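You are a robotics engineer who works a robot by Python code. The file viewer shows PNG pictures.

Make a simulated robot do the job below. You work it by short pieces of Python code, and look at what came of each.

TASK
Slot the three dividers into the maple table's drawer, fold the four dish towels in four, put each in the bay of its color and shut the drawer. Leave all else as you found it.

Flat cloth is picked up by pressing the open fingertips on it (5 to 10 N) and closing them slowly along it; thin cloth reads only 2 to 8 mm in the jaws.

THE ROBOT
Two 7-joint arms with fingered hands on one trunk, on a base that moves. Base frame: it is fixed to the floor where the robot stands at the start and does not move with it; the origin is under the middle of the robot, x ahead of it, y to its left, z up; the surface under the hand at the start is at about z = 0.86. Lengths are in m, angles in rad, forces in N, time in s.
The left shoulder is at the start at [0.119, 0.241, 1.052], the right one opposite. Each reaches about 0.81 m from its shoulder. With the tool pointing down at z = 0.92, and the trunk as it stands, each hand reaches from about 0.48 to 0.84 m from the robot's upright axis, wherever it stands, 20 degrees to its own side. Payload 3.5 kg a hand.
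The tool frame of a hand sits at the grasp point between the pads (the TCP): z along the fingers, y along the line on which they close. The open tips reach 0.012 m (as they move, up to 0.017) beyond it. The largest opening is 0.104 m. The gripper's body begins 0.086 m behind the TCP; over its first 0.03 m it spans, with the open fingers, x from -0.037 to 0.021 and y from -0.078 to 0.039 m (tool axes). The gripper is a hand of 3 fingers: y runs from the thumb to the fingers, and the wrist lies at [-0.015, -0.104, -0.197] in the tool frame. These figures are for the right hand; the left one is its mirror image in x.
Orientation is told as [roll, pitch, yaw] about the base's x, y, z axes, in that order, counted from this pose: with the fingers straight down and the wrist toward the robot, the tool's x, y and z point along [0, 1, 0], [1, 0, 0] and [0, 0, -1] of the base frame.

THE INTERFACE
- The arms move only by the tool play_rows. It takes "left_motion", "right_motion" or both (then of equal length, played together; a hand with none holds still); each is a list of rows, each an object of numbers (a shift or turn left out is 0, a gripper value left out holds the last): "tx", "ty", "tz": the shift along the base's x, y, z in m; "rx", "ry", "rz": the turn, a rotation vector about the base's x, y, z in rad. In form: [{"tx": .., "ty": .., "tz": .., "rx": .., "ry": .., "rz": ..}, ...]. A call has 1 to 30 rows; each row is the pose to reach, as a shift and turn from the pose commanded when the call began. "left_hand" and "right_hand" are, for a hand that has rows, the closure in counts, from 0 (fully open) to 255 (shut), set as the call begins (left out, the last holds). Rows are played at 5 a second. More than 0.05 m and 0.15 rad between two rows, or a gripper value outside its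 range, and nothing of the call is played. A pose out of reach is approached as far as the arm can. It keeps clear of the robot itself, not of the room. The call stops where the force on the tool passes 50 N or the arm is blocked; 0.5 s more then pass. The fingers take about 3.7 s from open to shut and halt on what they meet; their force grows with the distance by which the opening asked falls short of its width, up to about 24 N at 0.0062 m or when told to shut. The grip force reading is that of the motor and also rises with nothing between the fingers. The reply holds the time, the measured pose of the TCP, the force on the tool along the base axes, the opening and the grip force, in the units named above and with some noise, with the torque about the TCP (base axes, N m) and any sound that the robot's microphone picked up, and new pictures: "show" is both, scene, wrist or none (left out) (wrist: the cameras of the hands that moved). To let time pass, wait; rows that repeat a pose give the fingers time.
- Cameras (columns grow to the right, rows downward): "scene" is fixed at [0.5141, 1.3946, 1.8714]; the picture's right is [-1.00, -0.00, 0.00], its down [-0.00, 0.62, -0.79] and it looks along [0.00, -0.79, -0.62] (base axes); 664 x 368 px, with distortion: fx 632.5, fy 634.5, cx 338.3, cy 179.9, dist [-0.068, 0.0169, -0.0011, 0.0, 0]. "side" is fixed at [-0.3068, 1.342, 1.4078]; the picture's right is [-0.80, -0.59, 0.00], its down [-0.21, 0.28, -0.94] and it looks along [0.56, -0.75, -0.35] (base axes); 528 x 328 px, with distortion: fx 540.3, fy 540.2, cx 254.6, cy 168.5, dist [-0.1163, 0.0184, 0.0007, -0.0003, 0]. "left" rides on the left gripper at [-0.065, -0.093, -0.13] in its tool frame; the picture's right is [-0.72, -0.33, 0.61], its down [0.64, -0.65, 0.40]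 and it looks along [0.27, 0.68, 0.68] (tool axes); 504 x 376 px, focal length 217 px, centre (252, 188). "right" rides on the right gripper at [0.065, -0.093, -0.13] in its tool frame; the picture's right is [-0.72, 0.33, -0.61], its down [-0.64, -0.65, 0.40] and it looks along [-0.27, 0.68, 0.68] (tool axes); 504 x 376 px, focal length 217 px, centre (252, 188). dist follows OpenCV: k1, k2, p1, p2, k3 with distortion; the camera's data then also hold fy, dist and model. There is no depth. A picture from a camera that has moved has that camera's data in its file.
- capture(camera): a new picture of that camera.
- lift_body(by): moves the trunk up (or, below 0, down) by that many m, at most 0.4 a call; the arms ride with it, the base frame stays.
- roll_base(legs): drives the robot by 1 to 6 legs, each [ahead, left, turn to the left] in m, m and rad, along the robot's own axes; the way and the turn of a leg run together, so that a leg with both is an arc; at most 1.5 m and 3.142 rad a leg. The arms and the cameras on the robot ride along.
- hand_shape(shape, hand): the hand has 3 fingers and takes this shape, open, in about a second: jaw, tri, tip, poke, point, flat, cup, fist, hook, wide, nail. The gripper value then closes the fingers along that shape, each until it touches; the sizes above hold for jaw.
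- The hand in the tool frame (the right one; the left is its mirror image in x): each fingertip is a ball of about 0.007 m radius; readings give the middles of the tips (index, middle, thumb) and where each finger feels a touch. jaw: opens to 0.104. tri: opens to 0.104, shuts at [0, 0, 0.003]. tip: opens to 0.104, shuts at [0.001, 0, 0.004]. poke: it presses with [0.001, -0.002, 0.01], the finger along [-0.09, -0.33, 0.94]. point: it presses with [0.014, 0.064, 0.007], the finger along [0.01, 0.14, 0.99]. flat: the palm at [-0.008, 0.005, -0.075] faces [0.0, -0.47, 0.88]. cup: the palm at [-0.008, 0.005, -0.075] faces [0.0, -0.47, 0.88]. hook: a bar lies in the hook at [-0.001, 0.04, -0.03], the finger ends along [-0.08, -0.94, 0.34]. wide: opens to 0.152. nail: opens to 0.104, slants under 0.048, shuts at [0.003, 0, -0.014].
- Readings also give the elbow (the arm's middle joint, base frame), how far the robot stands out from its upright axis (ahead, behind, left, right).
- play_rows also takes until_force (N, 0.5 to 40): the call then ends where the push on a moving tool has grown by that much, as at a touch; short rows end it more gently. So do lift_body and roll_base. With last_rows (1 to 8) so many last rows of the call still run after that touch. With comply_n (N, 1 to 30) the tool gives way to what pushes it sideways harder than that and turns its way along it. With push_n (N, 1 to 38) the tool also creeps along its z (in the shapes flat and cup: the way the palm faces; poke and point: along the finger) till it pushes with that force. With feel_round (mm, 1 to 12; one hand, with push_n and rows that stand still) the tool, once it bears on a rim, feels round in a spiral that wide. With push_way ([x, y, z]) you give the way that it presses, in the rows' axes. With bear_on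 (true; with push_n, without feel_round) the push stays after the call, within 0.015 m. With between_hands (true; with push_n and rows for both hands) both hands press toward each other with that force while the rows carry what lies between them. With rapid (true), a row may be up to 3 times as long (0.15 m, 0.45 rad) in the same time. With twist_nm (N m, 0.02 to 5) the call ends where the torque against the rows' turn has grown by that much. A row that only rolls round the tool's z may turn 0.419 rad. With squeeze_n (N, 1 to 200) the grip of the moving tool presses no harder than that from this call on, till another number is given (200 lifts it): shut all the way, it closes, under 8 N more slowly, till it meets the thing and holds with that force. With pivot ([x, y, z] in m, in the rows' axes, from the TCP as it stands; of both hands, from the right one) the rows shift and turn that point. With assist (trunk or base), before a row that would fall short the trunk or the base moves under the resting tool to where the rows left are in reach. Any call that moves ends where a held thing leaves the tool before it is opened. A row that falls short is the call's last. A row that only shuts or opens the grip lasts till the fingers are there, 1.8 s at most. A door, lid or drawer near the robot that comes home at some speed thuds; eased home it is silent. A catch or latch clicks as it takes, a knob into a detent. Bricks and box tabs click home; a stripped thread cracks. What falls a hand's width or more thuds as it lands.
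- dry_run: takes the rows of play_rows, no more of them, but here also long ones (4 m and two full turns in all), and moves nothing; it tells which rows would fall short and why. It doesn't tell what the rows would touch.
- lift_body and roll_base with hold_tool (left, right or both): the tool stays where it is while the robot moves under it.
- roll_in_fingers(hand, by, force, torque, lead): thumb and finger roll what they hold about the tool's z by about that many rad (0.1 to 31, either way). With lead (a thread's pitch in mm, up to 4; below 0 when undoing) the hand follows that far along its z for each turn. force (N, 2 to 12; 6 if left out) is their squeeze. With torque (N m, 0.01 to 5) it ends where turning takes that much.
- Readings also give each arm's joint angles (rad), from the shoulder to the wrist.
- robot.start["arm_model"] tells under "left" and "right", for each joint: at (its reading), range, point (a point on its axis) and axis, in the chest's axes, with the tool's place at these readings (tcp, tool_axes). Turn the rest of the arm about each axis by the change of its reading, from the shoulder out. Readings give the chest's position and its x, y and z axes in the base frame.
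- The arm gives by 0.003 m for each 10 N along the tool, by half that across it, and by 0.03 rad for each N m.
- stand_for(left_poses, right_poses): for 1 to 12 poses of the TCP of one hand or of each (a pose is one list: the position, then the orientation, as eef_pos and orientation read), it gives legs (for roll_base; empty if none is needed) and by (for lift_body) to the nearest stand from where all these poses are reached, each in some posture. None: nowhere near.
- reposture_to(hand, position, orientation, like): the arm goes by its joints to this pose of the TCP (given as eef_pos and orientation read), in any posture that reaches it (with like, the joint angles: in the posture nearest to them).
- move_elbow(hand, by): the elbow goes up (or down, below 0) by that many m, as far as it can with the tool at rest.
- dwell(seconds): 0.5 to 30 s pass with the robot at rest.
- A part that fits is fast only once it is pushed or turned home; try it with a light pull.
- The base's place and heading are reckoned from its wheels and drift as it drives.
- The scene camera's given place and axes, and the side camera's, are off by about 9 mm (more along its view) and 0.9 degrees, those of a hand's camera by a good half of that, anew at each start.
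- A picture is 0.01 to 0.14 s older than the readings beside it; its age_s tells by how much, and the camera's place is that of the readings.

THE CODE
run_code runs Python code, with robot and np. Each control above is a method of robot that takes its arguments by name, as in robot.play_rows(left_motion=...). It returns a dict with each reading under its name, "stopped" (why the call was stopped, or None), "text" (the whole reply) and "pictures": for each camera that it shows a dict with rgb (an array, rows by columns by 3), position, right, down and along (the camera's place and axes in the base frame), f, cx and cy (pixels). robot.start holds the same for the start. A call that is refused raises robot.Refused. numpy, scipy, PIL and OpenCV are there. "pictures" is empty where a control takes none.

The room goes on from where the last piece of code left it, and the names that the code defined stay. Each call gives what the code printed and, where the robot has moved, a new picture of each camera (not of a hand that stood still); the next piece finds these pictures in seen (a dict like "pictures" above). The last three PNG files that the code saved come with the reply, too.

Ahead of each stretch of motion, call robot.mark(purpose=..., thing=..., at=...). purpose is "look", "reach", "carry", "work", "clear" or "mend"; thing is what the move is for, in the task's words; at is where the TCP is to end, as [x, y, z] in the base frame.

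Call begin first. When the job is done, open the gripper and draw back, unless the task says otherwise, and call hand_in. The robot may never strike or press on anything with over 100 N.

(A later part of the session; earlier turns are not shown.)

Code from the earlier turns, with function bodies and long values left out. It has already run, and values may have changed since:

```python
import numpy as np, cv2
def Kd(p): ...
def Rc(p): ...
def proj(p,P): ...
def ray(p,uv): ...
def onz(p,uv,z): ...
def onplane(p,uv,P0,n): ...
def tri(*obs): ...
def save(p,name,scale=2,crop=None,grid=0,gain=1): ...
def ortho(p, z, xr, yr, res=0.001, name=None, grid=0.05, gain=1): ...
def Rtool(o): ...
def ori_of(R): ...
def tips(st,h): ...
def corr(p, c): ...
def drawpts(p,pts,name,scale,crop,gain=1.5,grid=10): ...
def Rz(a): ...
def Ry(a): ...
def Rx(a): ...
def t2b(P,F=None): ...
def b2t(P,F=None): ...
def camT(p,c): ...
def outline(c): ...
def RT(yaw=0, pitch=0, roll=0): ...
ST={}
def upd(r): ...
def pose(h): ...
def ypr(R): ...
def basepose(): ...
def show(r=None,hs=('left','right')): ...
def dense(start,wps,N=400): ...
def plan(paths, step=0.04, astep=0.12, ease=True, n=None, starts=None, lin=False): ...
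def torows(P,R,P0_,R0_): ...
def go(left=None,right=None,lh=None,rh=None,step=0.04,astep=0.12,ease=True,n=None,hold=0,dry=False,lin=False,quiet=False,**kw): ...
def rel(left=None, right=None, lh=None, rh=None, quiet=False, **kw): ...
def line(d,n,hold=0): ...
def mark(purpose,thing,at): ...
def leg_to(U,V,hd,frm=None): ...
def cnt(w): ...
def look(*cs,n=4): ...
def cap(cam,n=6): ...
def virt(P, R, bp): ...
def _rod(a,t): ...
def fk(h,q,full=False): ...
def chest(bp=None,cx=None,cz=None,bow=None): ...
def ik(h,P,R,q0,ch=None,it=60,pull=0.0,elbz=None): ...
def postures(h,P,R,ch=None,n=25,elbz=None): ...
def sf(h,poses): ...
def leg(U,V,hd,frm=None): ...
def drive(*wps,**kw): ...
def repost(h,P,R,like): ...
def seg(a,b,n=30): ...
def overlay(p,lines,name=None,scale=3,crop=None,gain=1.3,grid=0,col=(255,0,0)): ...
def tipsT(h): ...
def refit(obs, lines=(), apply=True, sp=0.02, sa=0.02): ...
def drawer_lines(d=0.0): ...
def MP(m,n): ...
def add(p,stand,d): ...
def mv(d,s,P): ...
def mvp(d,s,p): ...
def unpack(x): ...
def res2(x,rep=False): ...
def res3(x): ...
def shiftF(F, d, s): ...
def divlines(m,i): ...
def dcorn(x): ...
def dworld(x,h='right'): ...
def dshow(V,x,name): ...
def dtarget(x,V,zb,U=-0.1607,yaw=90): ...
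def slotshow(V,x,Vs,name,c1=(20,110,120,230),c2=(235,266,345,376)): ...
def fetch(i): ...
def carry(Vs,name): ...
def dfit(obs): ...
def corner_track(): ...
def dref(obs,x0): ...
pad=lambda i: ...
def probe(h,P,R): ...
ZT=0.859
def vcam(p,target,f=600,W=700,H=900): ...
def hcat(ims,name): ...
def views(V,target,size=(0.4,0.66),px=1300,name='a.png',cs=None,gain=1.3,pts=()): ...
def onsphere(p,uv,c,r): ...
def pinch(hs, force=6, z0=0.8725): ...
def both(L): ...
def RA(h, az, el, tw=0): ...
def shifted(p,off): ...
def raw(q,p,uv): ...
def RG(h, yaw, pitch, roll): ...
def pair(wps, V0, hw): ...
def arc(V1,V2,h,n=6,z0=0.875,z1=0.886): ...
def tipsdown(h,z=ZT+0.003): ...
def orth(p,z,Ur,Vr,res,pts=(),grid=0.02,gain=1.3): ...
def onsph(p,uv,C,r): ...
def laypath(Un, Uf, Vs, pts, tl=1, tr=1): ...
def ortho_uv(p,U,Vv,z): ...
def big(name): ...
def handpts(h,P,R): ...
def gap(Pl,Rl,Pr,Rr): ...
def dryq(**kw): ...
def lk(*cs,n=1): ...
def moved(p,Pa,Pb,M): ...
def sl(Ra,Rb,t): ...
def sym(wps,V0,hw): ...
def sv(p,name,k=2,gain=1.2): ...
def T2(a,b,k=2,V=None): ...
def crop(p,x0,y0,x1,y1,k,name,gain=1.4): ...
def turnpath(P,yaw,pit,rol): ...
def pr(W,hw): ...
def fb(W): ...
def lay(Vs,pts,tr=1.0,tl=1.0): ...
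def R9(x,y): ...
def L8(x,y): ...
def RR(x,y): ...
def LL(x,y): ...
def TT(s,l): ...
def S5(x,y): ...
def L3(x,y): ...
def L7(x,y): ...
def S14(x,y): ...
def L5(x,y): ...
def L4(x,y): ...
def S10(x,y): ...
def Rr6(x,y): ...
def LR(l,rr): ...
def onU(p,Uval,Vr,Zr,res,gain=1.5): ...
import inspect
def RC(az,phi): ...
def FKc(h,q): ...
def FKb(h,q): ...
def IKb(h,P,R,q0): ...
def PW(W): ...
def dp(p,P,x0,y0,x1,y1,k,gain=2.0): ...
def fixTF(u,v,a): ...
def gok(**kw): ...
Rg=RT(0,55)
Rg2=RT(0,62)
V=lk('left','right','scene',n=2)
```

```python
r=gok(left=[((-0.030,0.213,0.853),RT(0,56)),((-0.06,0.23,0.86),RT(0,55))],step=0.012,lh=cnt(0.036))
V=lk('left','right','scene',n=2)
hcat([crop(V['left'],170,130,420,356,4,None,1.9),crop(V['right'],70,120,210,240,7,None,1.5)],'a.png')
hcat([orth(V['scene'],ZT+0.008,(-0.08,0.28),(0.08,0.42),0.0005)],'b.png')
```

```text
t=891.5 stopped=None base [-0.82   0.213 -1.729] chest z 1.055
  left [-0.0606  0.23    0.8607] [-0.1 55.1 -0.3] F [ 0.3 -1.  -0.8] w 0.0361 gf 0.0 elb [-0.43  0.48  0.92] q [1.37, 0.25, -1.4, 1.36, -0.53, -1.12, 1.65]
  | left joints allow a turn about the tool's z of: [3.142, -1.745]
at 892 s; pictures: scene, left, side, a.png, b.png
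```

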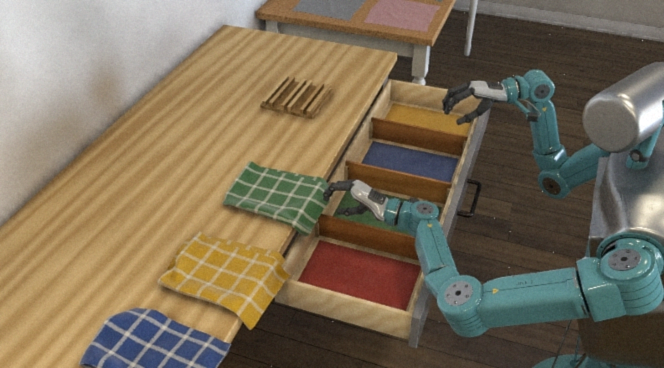

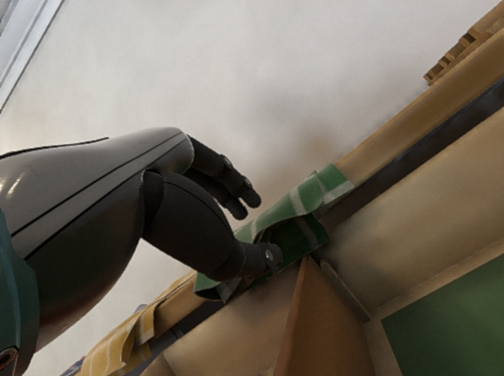

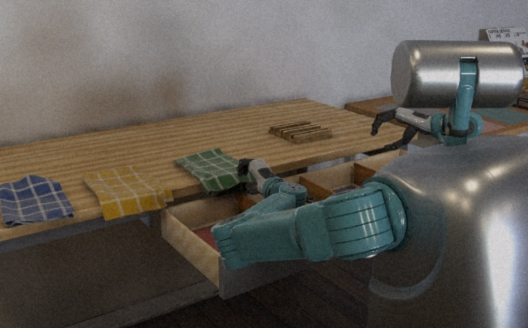

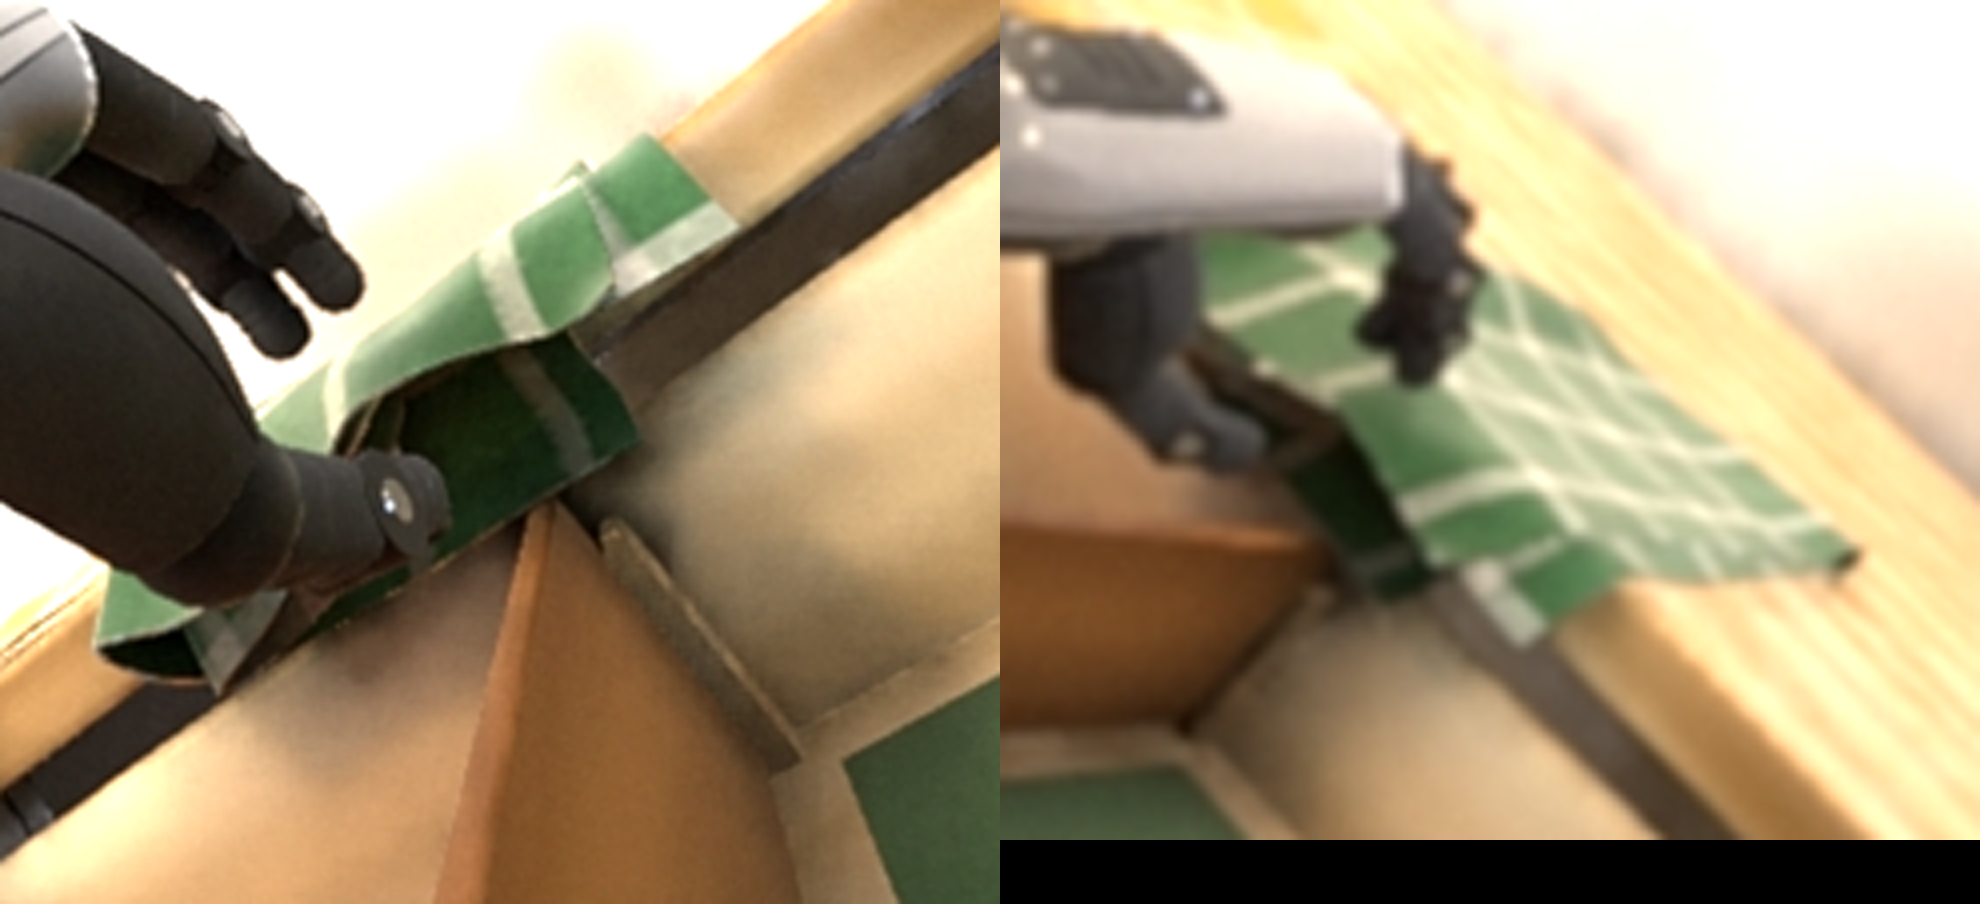

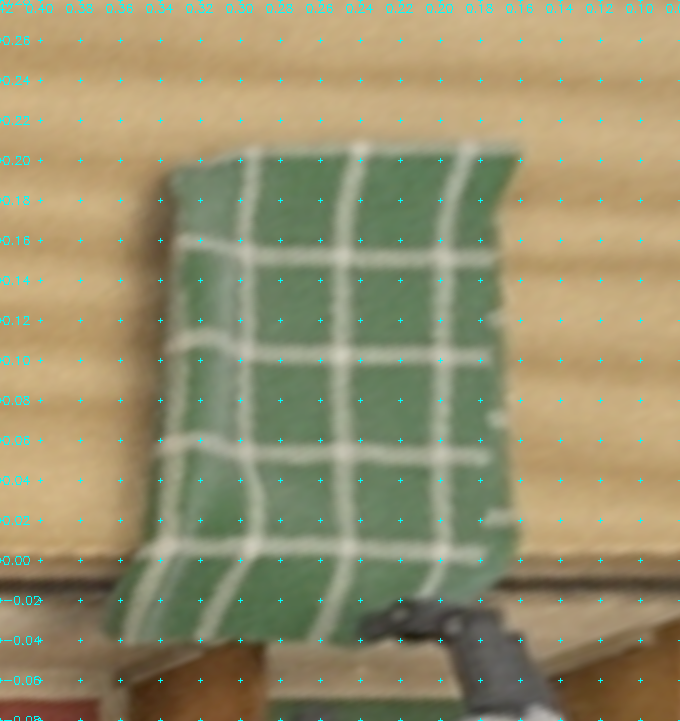

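```python
L_=lambda x,y:(170+x/4-0.4,130+y/4-0.4);R_=lambda x,y:(70+(x-1000)/7-0.4,120+y/7-0.4)
for n_,a,b in [('up1',L_(530,335),R_(1410,515)),('topcorner',L_(610,290),R_(1432,565)),('2nd corner',L_(738,225),R_(1522,645)),('4th corner',L_(640,440),R_(1385,600)),('up2',L_(335,445),R_(1320,392))]:
    print(n_,tri((V['left'],a),(V['right'],b)))
```

```text
up1 (array([-0.0353,  0.1999,  0.843 ]), [1.4, 0.5])
topcorner (array([-0.0412,  0.1807,  0.8404]), [2.0, 0.8])
2nd corner (array([-0.0206,  0.1536,  0.8336]), [1.5, 0.5])
4th corner (array([-0.0133,  0.2004,  0.809 ]), [0.1, 0.0])
up2 (array([-0.0362,  0.2491,  0.8499]), [2.2, 1.0])
at 892 s; pictures: none, as the robot has not moved
```

```python
mark('mend','green towel',(-0.022,0.197,0.872))
r=gok(left=[((-0.04,0.20,0.853),Rg),((-0.014,0.197,0.856),Rg)],lh=cnt(0.046),step=0.012,quiet=True)
r=gok(left=[((-0.016,0.197,0.868),Rg),((-0.023,0.197,0.876),RT(0,58))],lh=255,n=5,hold=6)
print(ST['left_fingertips'])
r=gok(left=[((-0.015,0.20,0.905),RT(0,58))],step=0.015)
V=lk('left','right','scene',n=2)
hcat([crop(V['left'],150,150,400,376,4,None,1.9),crop(V['right'],70,120,210,240,7,None,1.5)],'a.png')
```

```text
t=896.0 stopped=None base [-0.82   0.213 -1.729] chest z 1.0548
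  left [-0.0229  0.198   0.8758] [-0.1 58.   0.2] F [ 0.1 -1.4 -0.2] w 0.0 gf 23.6 elb [-0.42  0.43  0.93] q [1.43, 0.07, -1.4, 1.05, -0.59, -1.02, 1.74]
  | left joints allow a turn about the tool's z of: [2.269, -0.873]
[[-0.0061, 0.0044, 0.0034], [0.0111, 0.004, 0.0061], [0.0016, -0.0105, 0.0038]]
t=897.3 stopped=None base [-0.82   0.213 -1.729] chest z 1.0548
  left [-0.0152  0.1993  0.9047] [-0.1 57.9  0.2] F [ 0.3 -1.1 -0.5] w 0.0 gf 24.2 elb [-0.41  0.43  0.94] q [1.47, 0.07, -1.36, 1.07, -0.54, -1.0, 1.67]
  | left joints allow a turn about the tool's z of: [2.269, -0.873]
at 898 s; pictures: scene, left, side, a.png
```

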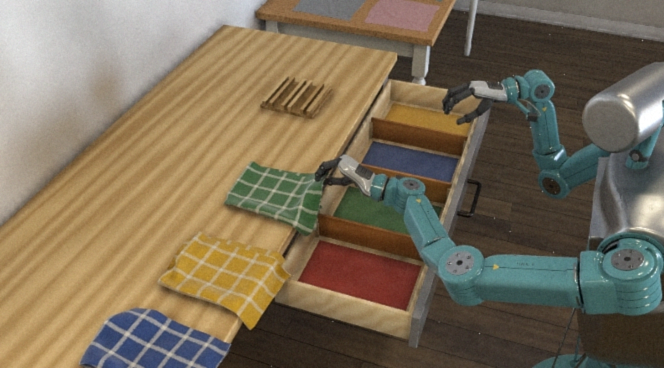

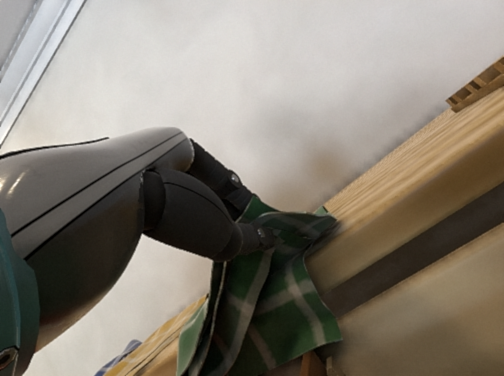

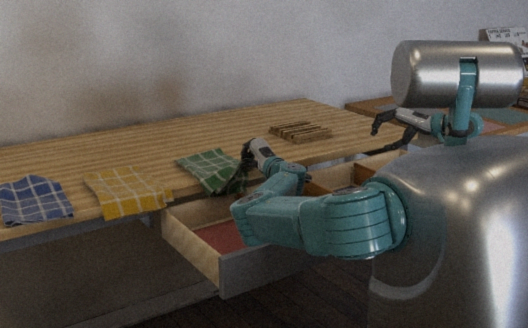

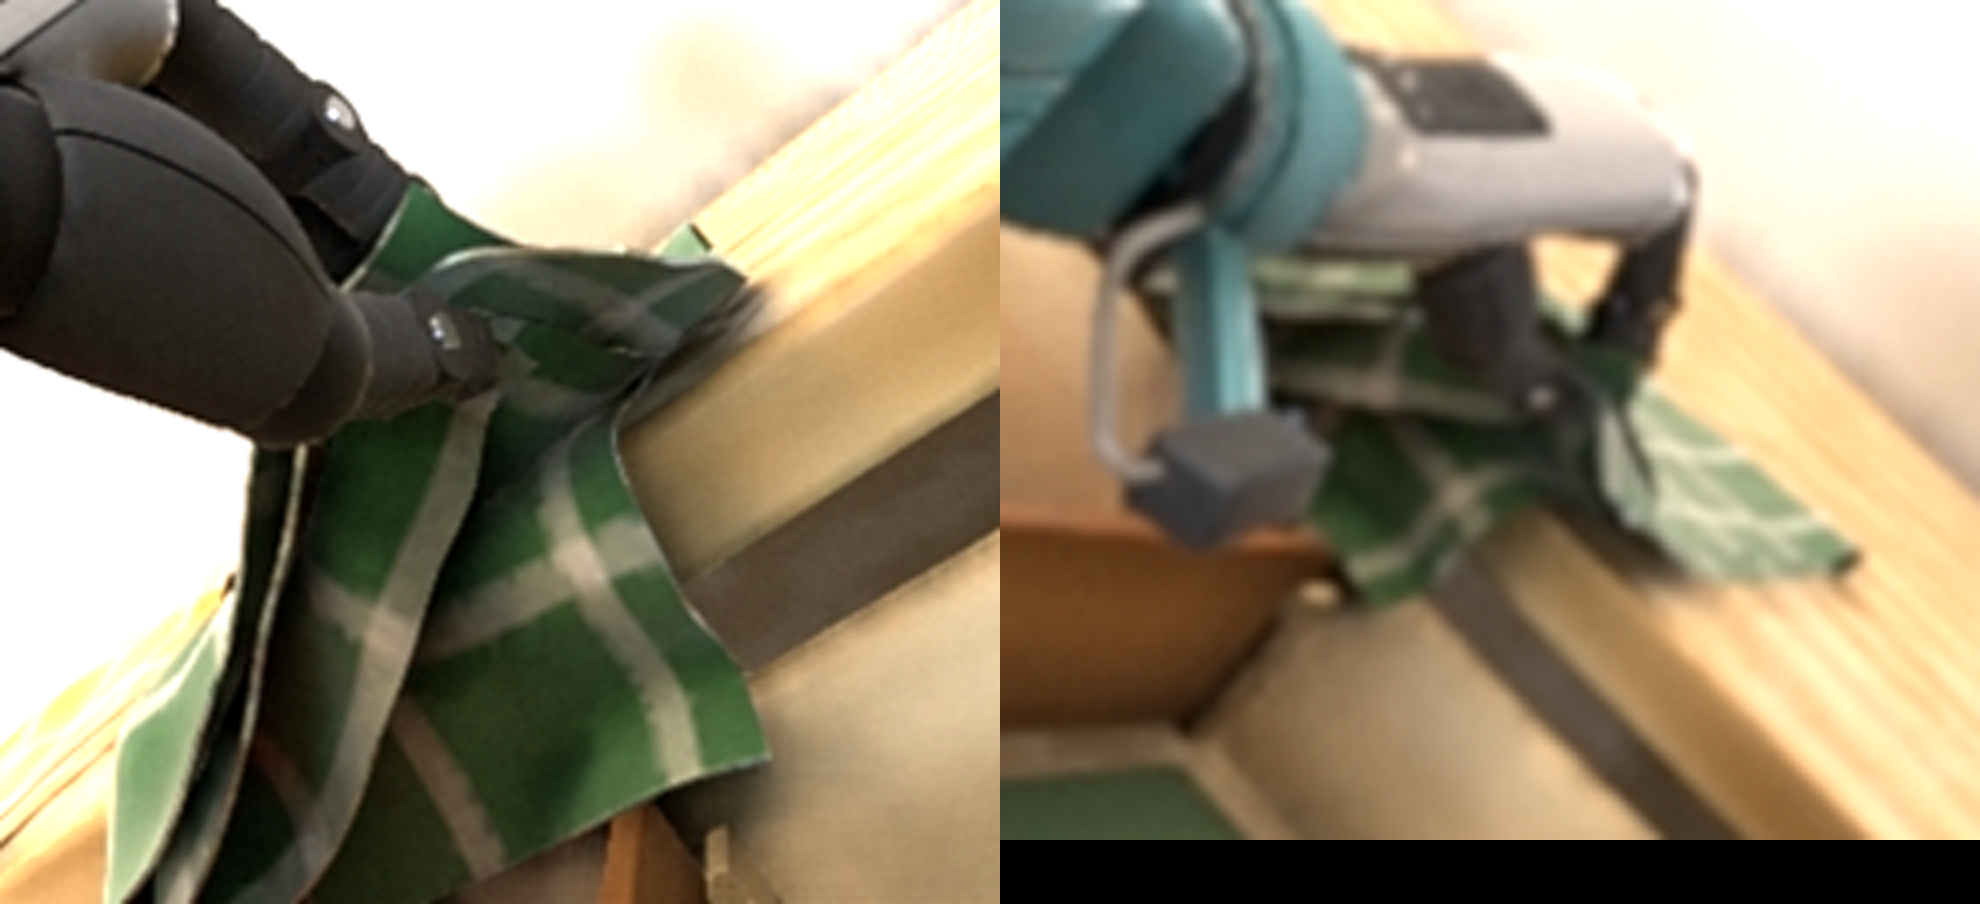

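```python
L_=lambda x,y:(150+x/4-0.4,150+y/4-0.4)
for n_,a,b in [('4th corner',L_(770,760),R_(1375,608)),('4th cross',L_(580,560),R_(1462,505)),('3rd hem stripe2',L_(380,640),R_(1392,385)),('topcorner',L_(412,180),R_(1640,360))]:
    print(n_,tri((V['left'],a),(V['right'],b)))
V=lk('left','right','scene','side',n=6)
hcat([crop(V['left'],230,185,350,305,8,None,3.0),crop(V['scene'],270,150,360,240,10,None,1.6)],'a.png')
```

```text
4th corner (array([-0.0136,  0.2006,  0.8055]), [0.8, 0.2])
4th cross (array([-0.0058,  0.2083,  0.8452]), [3.6, 1.2])
3rd hem stripe2 (array([-0.0217,  0.2436,  0.8597]), [3.0, 1.1])
topcorner (array([-0.0296,  0.1811,  0.9205]), [1.3, 0.5])
at 898 s; pictures: a.png
```

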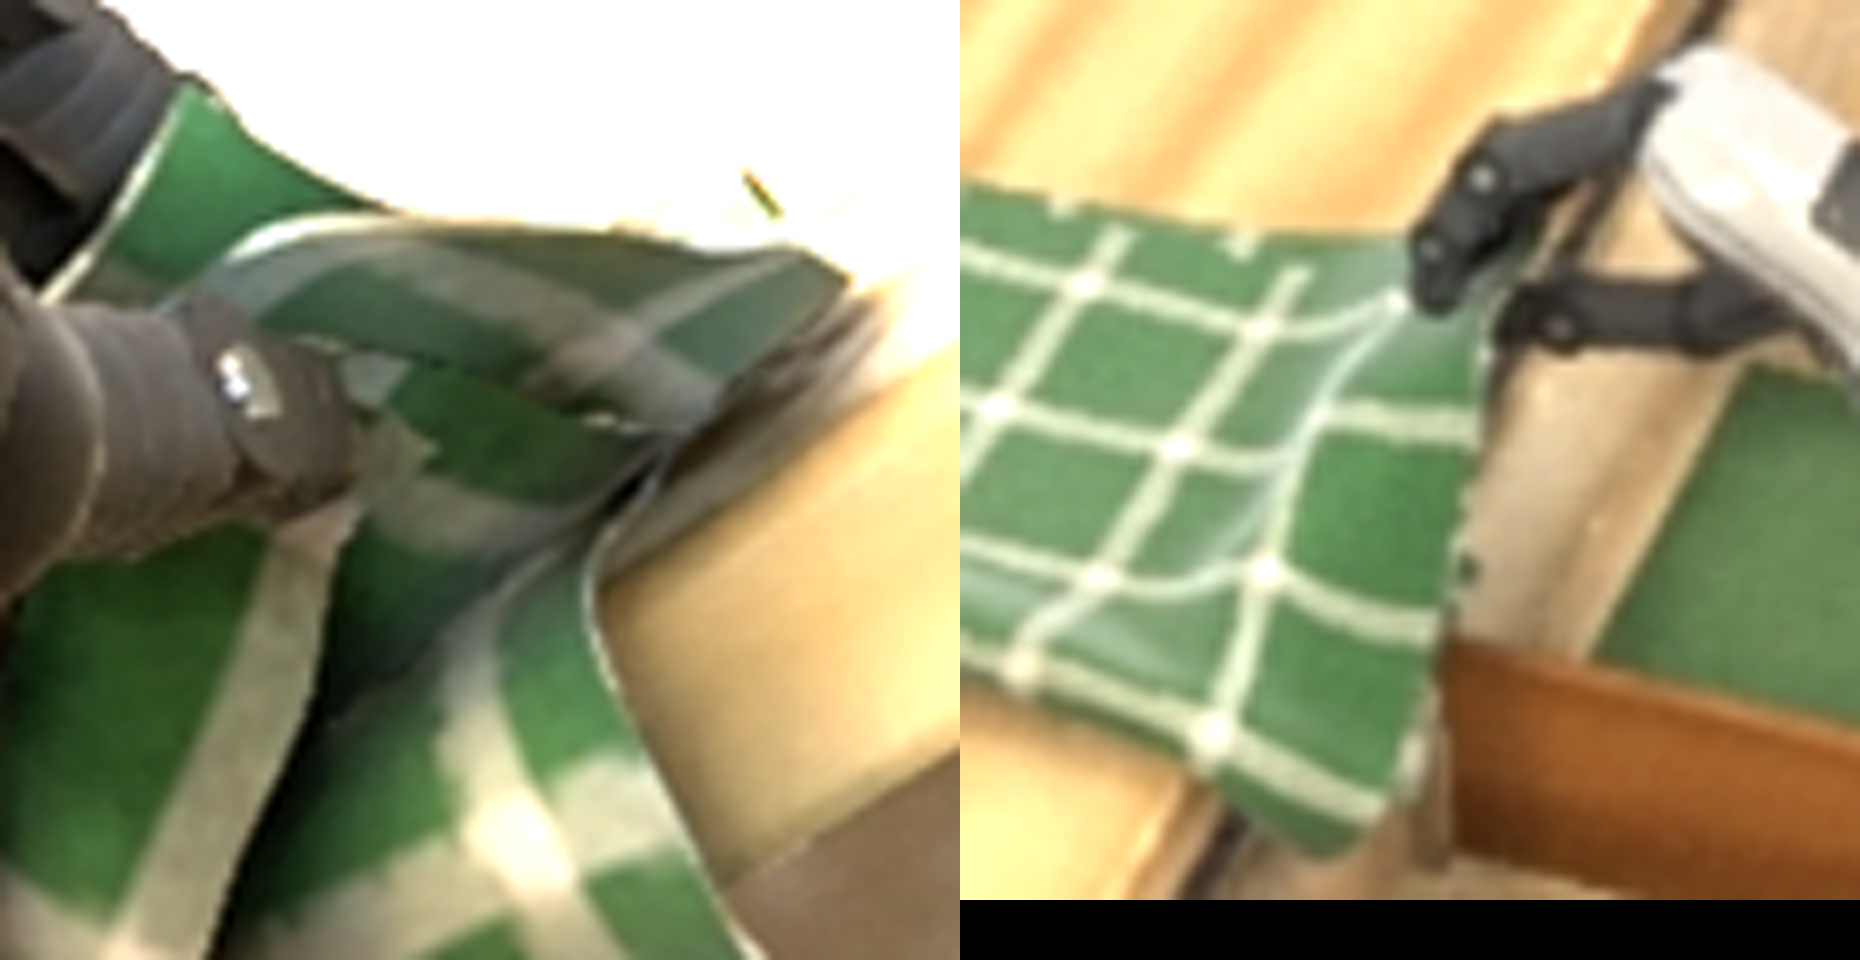

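```python
mark('mend','green towel',(-0.04,0.222,0.885))
r=gok(left=[((-0.026,0.222,0.908),RT(0,58)),((-0.040,0.224,0.888),RT(0,52))],step=0.012)
V=lk('left','right','scene',n=2)
hcat([crop(V['left'],150,150,400,376,4,None,1.9),crop(V['right'],70,120,210,240,7,None,1.5)],'a.png')
hcat([orth(V['scene'],ZT+0.008,(-0.08,0.28),(0.08,0.42),0.0005)],'b.png')
```

```text
t=899.3 stopped=None base [-0.82   0.213 -1.729] chest z 1.0549
  left [-0.0403  0.2242  0.8875] [ 0.3 52.  -0.5] F [ 0.4 -0.9 -0.1] w 0.0 gf 23.9 elb [-0.41  0.47  0.94] q [1.45, 0.21, -1.36, 1.3, -0.39, -1.08, 1.56]
  | left joints allow a turn about the tool's z of: [2.443, -1.396]
at 899 s; pictures: scene, left, side, a.png, b.png
```

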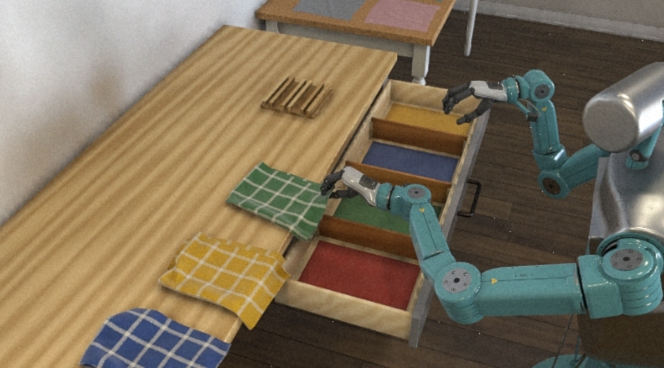

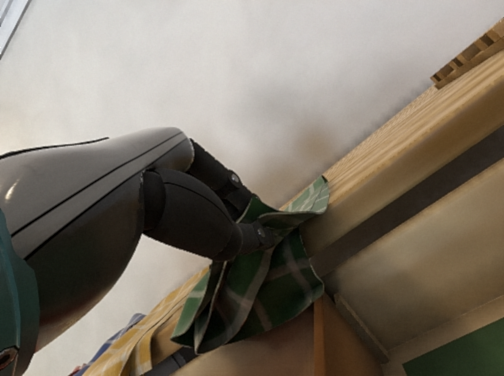

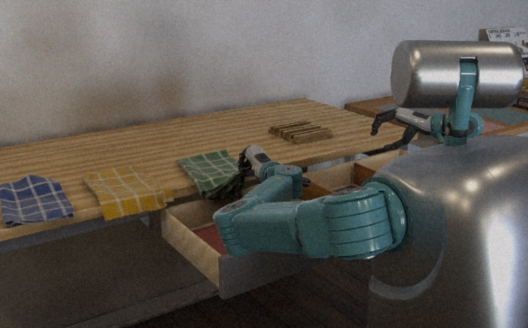

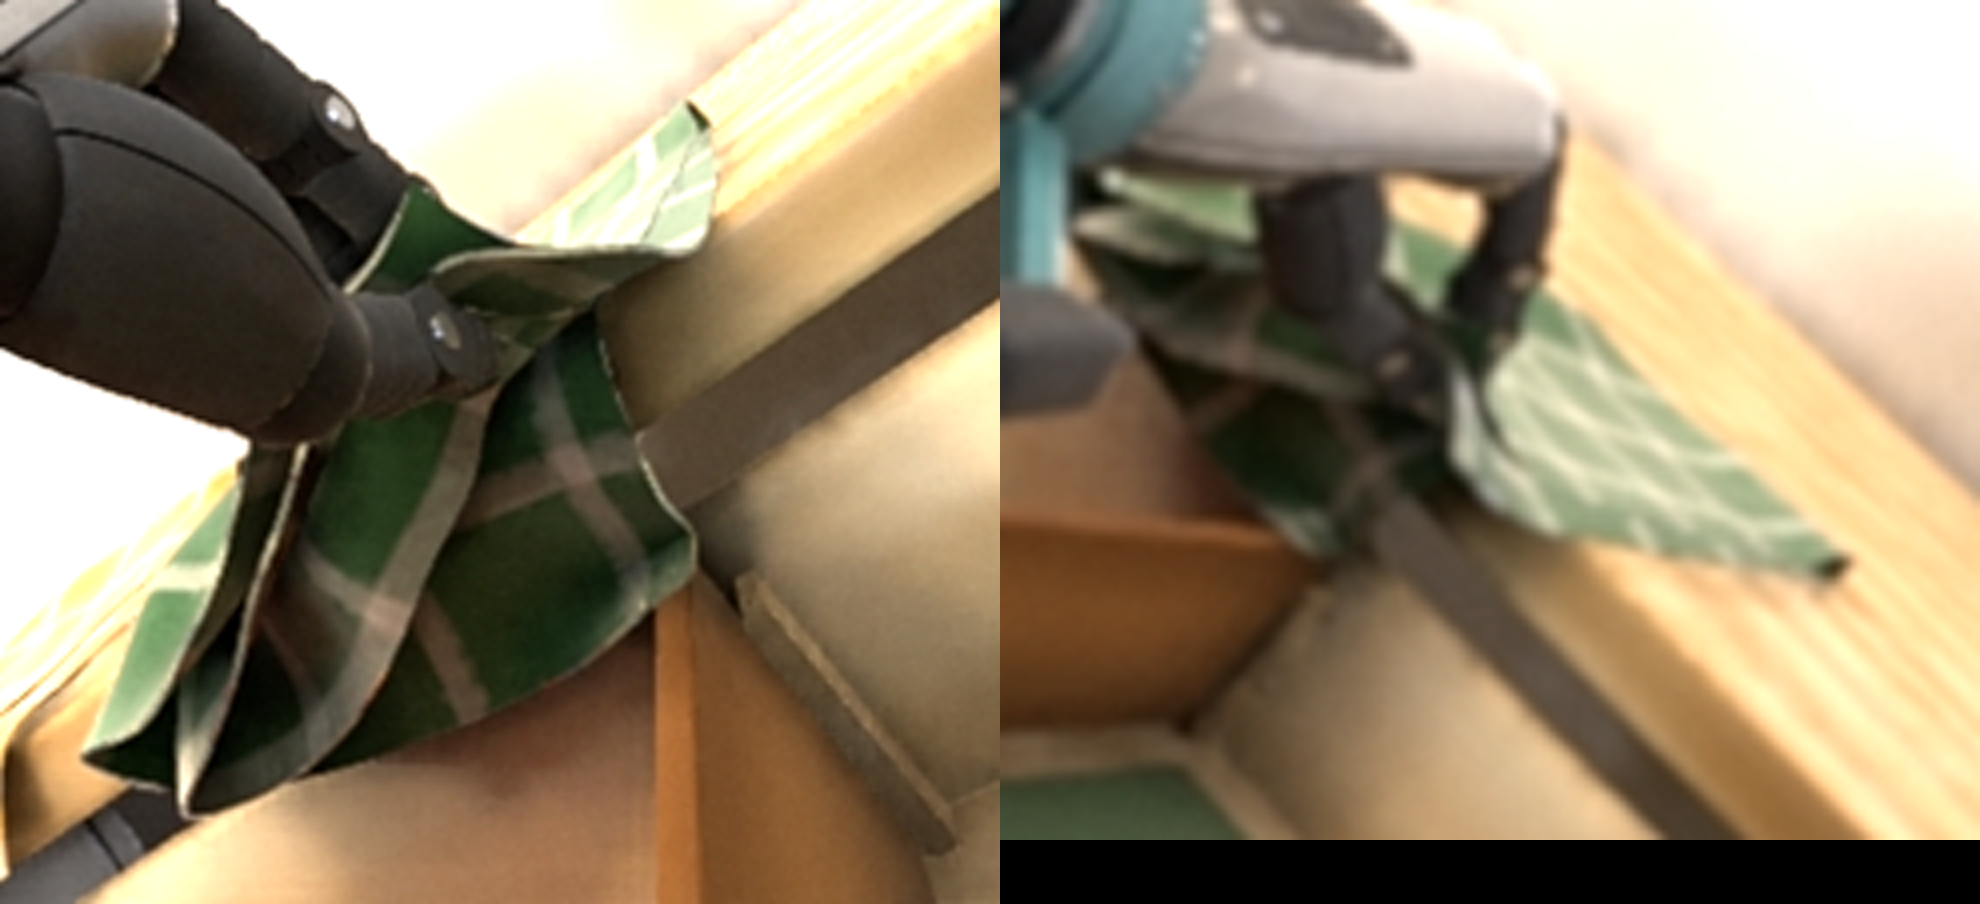

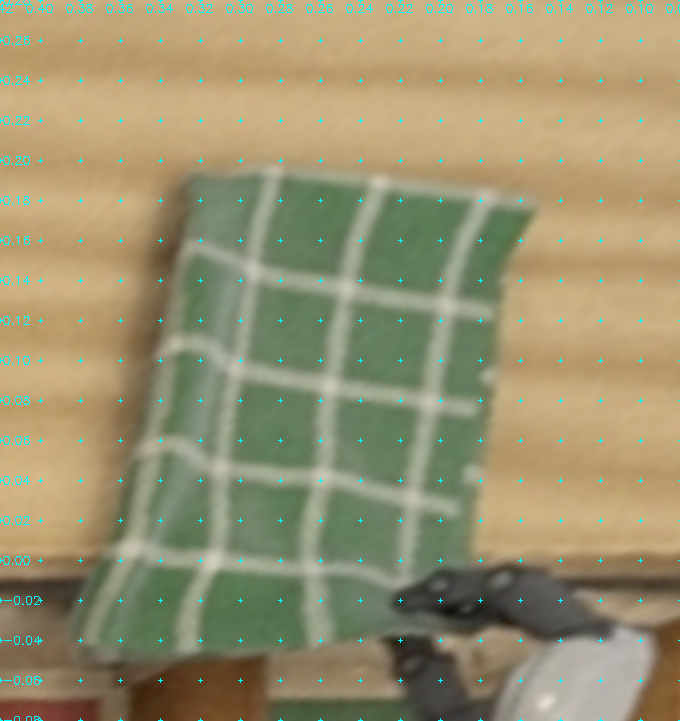

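```python
mark('clear','green towel',(-0.10,0.27,0.885))
r=go(left=[((-0.041,0.224,0.890),RT(0,50))],lh=cnt(0.04),n=1,hold=3,quiet=True)
r=gok(left=[((-0.056,0.226,0.878),RT(0,46)),((-0.085,0.24,0.872),RT(0,46)),((-0.115,0.27,0.885),RT(-4,48))],step=0.015)
V=lk('left','right','scene',n=2)
hcat([crop(V['left'],170,130,420,356,4,None,1.9),crop(V['right'],70,120,210,240,7,None,1.5)],'a.png')
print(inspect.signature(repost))
```

```text
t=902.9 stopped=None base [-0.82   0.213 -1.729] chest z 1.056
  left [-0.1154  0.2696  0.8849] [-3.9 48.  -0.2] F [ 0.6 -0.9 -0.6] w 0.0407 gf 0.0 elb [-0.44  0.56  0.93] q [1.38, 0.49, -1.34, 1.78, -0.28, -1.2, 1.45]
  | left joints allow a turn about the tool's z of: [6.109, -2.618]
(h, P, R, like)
at 903 s; pictures: scene, left, side, a.png
```

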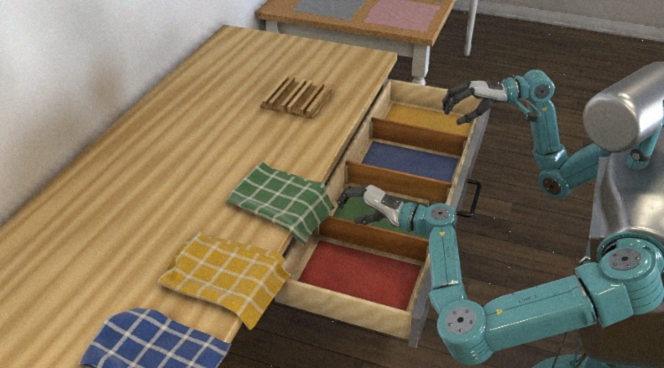

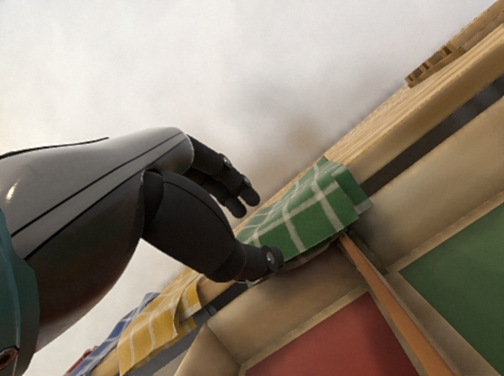

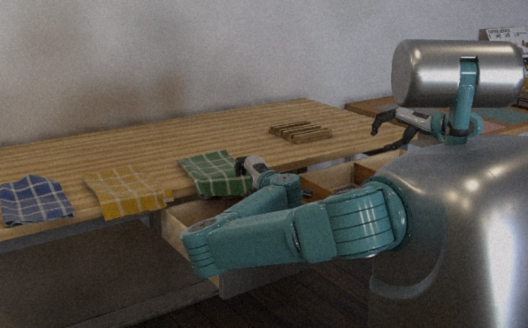

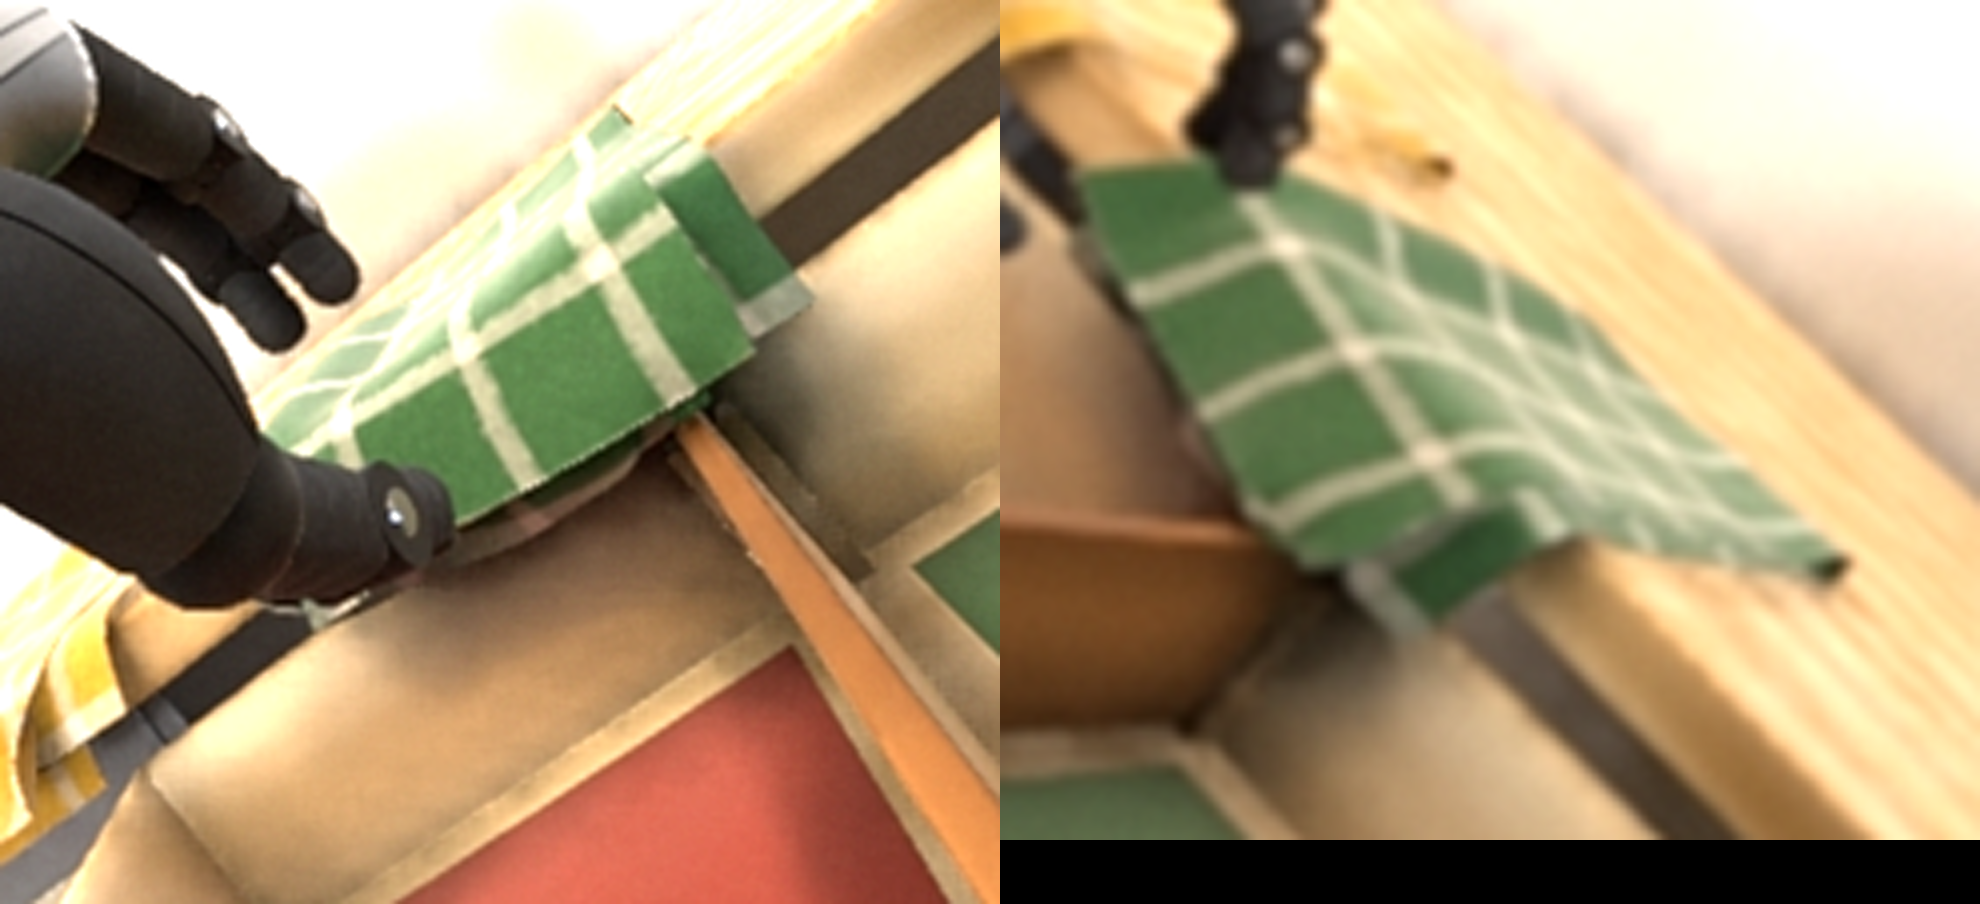

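```python
def RP(h,pitch,a):
    s=1 if h=='right' else -1
    return RT(0,pitch)@Ry(np.radians(s*a))
print(RP('right',45,25).round(2),RP('left',45,25).round(2))
def T2base(P,R):
    b=basepose();Rz_=Rz(-b[2] if abs(b[2])<0.5 else -np.radians(b[2]));return Rz_@(np.array(P,float)-np.array([b[0],b[1],0])),Rz_@R
print(basepose())
Pt=(-0.19,0.10,0.98);Rt_=RP('right',42,20)
p_,R_2=T2base(Pt,Rt_)
q,e=IKb('right',p_,R_2,np.array([2.02,1.0,-1.69,2.45,0.21,-1.36,1.6]));print(q.round(2),e)
q0=np.array(ST['right_joint angles'])
for t in np.linspace(0,1,9):
    qq=q0+(q-q0)*t;p,R=FKb('right',qq);print(round(t,2),(p+np.array([-0.82,0.213,0])).round(3),R[:,2].round(2))
```

```text
[[-0.3   0.71  0.64]
 [ 0.91  0.    0.42]
 [ 0.3   0.71 -0.64]] [[ 0.3   0.71  0.64]
 [ 0.91  0.   -0.42]
 [-0.3   0.71 -0.64]]
[-0.8203  0.2134 -1.7293]
[ 1.89  0.83 -1.63  2.16  0.16 -1.02  1.78] 6.99882645982887e-06
0.0 [-0.27  -0.03   0.988] [ 0.63  0.32 -0.71]
0.12 [-0.298  0.083  1.075] [ 0.64  0.6  -0.48]
0.25 [-0.359  0.163  1.134] [ 0.47  0.83 -0.29]
0.38 [-0.409  0.207  1.174] [ 0.26  0.95 -0.16]
0.5 [-0.421  0.232  1.197] [ 0.14  0.99 -0.07]
0.62 [-0.387  0.249  1.195] [ 0.18  0.98 -0.05]
0.75 [-0.317  0.25   1.155] [ 0.36  0.92 -0.16]
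0.88 [-0.239  0.212  1.077] [ 0.55  0.73 -0.41]
1.0 [-0.187  0.119  0.98 ] [ 0.62  0.36 -0.7 ]
at 903 s; pictures: none, as the robot has not moved
```

```python
mark('reach','green towel',(-0.19,0.10,0.98))
try:
    r=repost('right',np.array(Pt),Rt_,[float(x) for x in q])
except robot.Refused as e: print('refused',e)
show()
```

```text
t=907.0 stopped=None base [-0.82   0.213 -1.729] chest z 1.0554
  right [-0.1892  0.0992  0.9797] [ 0.  42.1 19.8] F [-1.2  1.7 -2.8] w 0.0376 gf 0.0 elb [-0.49 -0.24  1.05] q [1.88, 0.82, -1.62, 2.15, 0.15, -1.02, 1.78]
t=907.0 stopped=None base [-0.82   0.213 -1.729] chest z 1.0554
  left [-0.1152  0.2698  0.8846] [-3.8 47.9 -0.2] F [ 0.7 -1.  -0.7] w 0.0407 gf 0.1 elb [-0.44  0.56  0.93] q [1.38, 0.49, -1.34, 1.78, -0.28, -1.2, 1.45]
  right [-0.1892  0.0992  0.9797] [ 0.  42.1 19.8] F [-1.2  1.7 -2.8] w 0.0376 gf 0.0 elb [-0.49 -0.24  1.05] q [1.88, 0.82, -1.62, 2.15, 0.15, -1.02, 1.78]
at 907 s; pictures: scene, right, side
```

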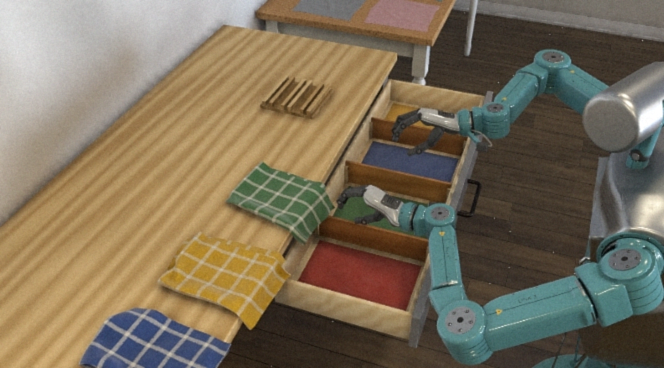

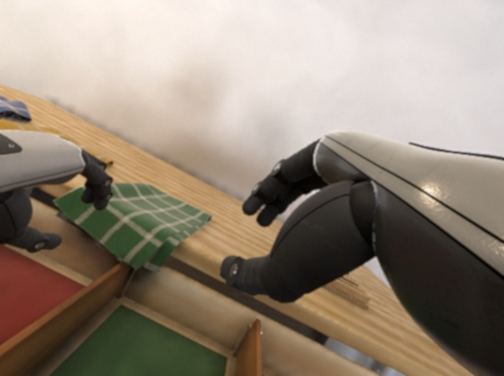

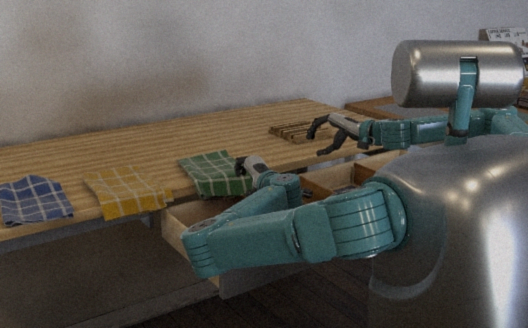

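```python
V=lk('left','right','scene',n=3)
hcat([orth(V['scene'],ZT+0.008,(-0.08,0.24),(0.10,0.42),0.0005),orth(V['right'],ZT+0.008,(-0.08,0.24),(0.10,0.42),0.0005),onU(V['right'],-0.018,(0.12,0.42),(0.76,0.92),0.0005,1.4)],'a.png')
def two(U,Vc_,z,pitch,a=26,hw=0.05,dU=0,dz=0): return ((U+dU,Vc_+hw,z+dz),RP('left',pitch,a)),((U-dU,Vc_-hw,z-dz),RP('right',pitch,a))
def TW(W): 
    X=[two(*w) for w in W];return dict(left=[x[0] for x in X],right=[x[1] for x in X])
for a in (22,28):
    d=TW([(-0.08,0.287,0.90,42,a),(0.02,0.287,0.85,38,a)])
    print(dryq(**d),gap(np.array(d['left'][-1][0]),d['left'][-1][1],np.array(d['right'][-1][0]),d['right'][-1][1]))
```

```text
every row is in reach (np.float64(0.027), 6, 6)
every row is in reach (np.float64(0.057), 6, 6)
at 907 s; pictures: scene, side, a.png
```

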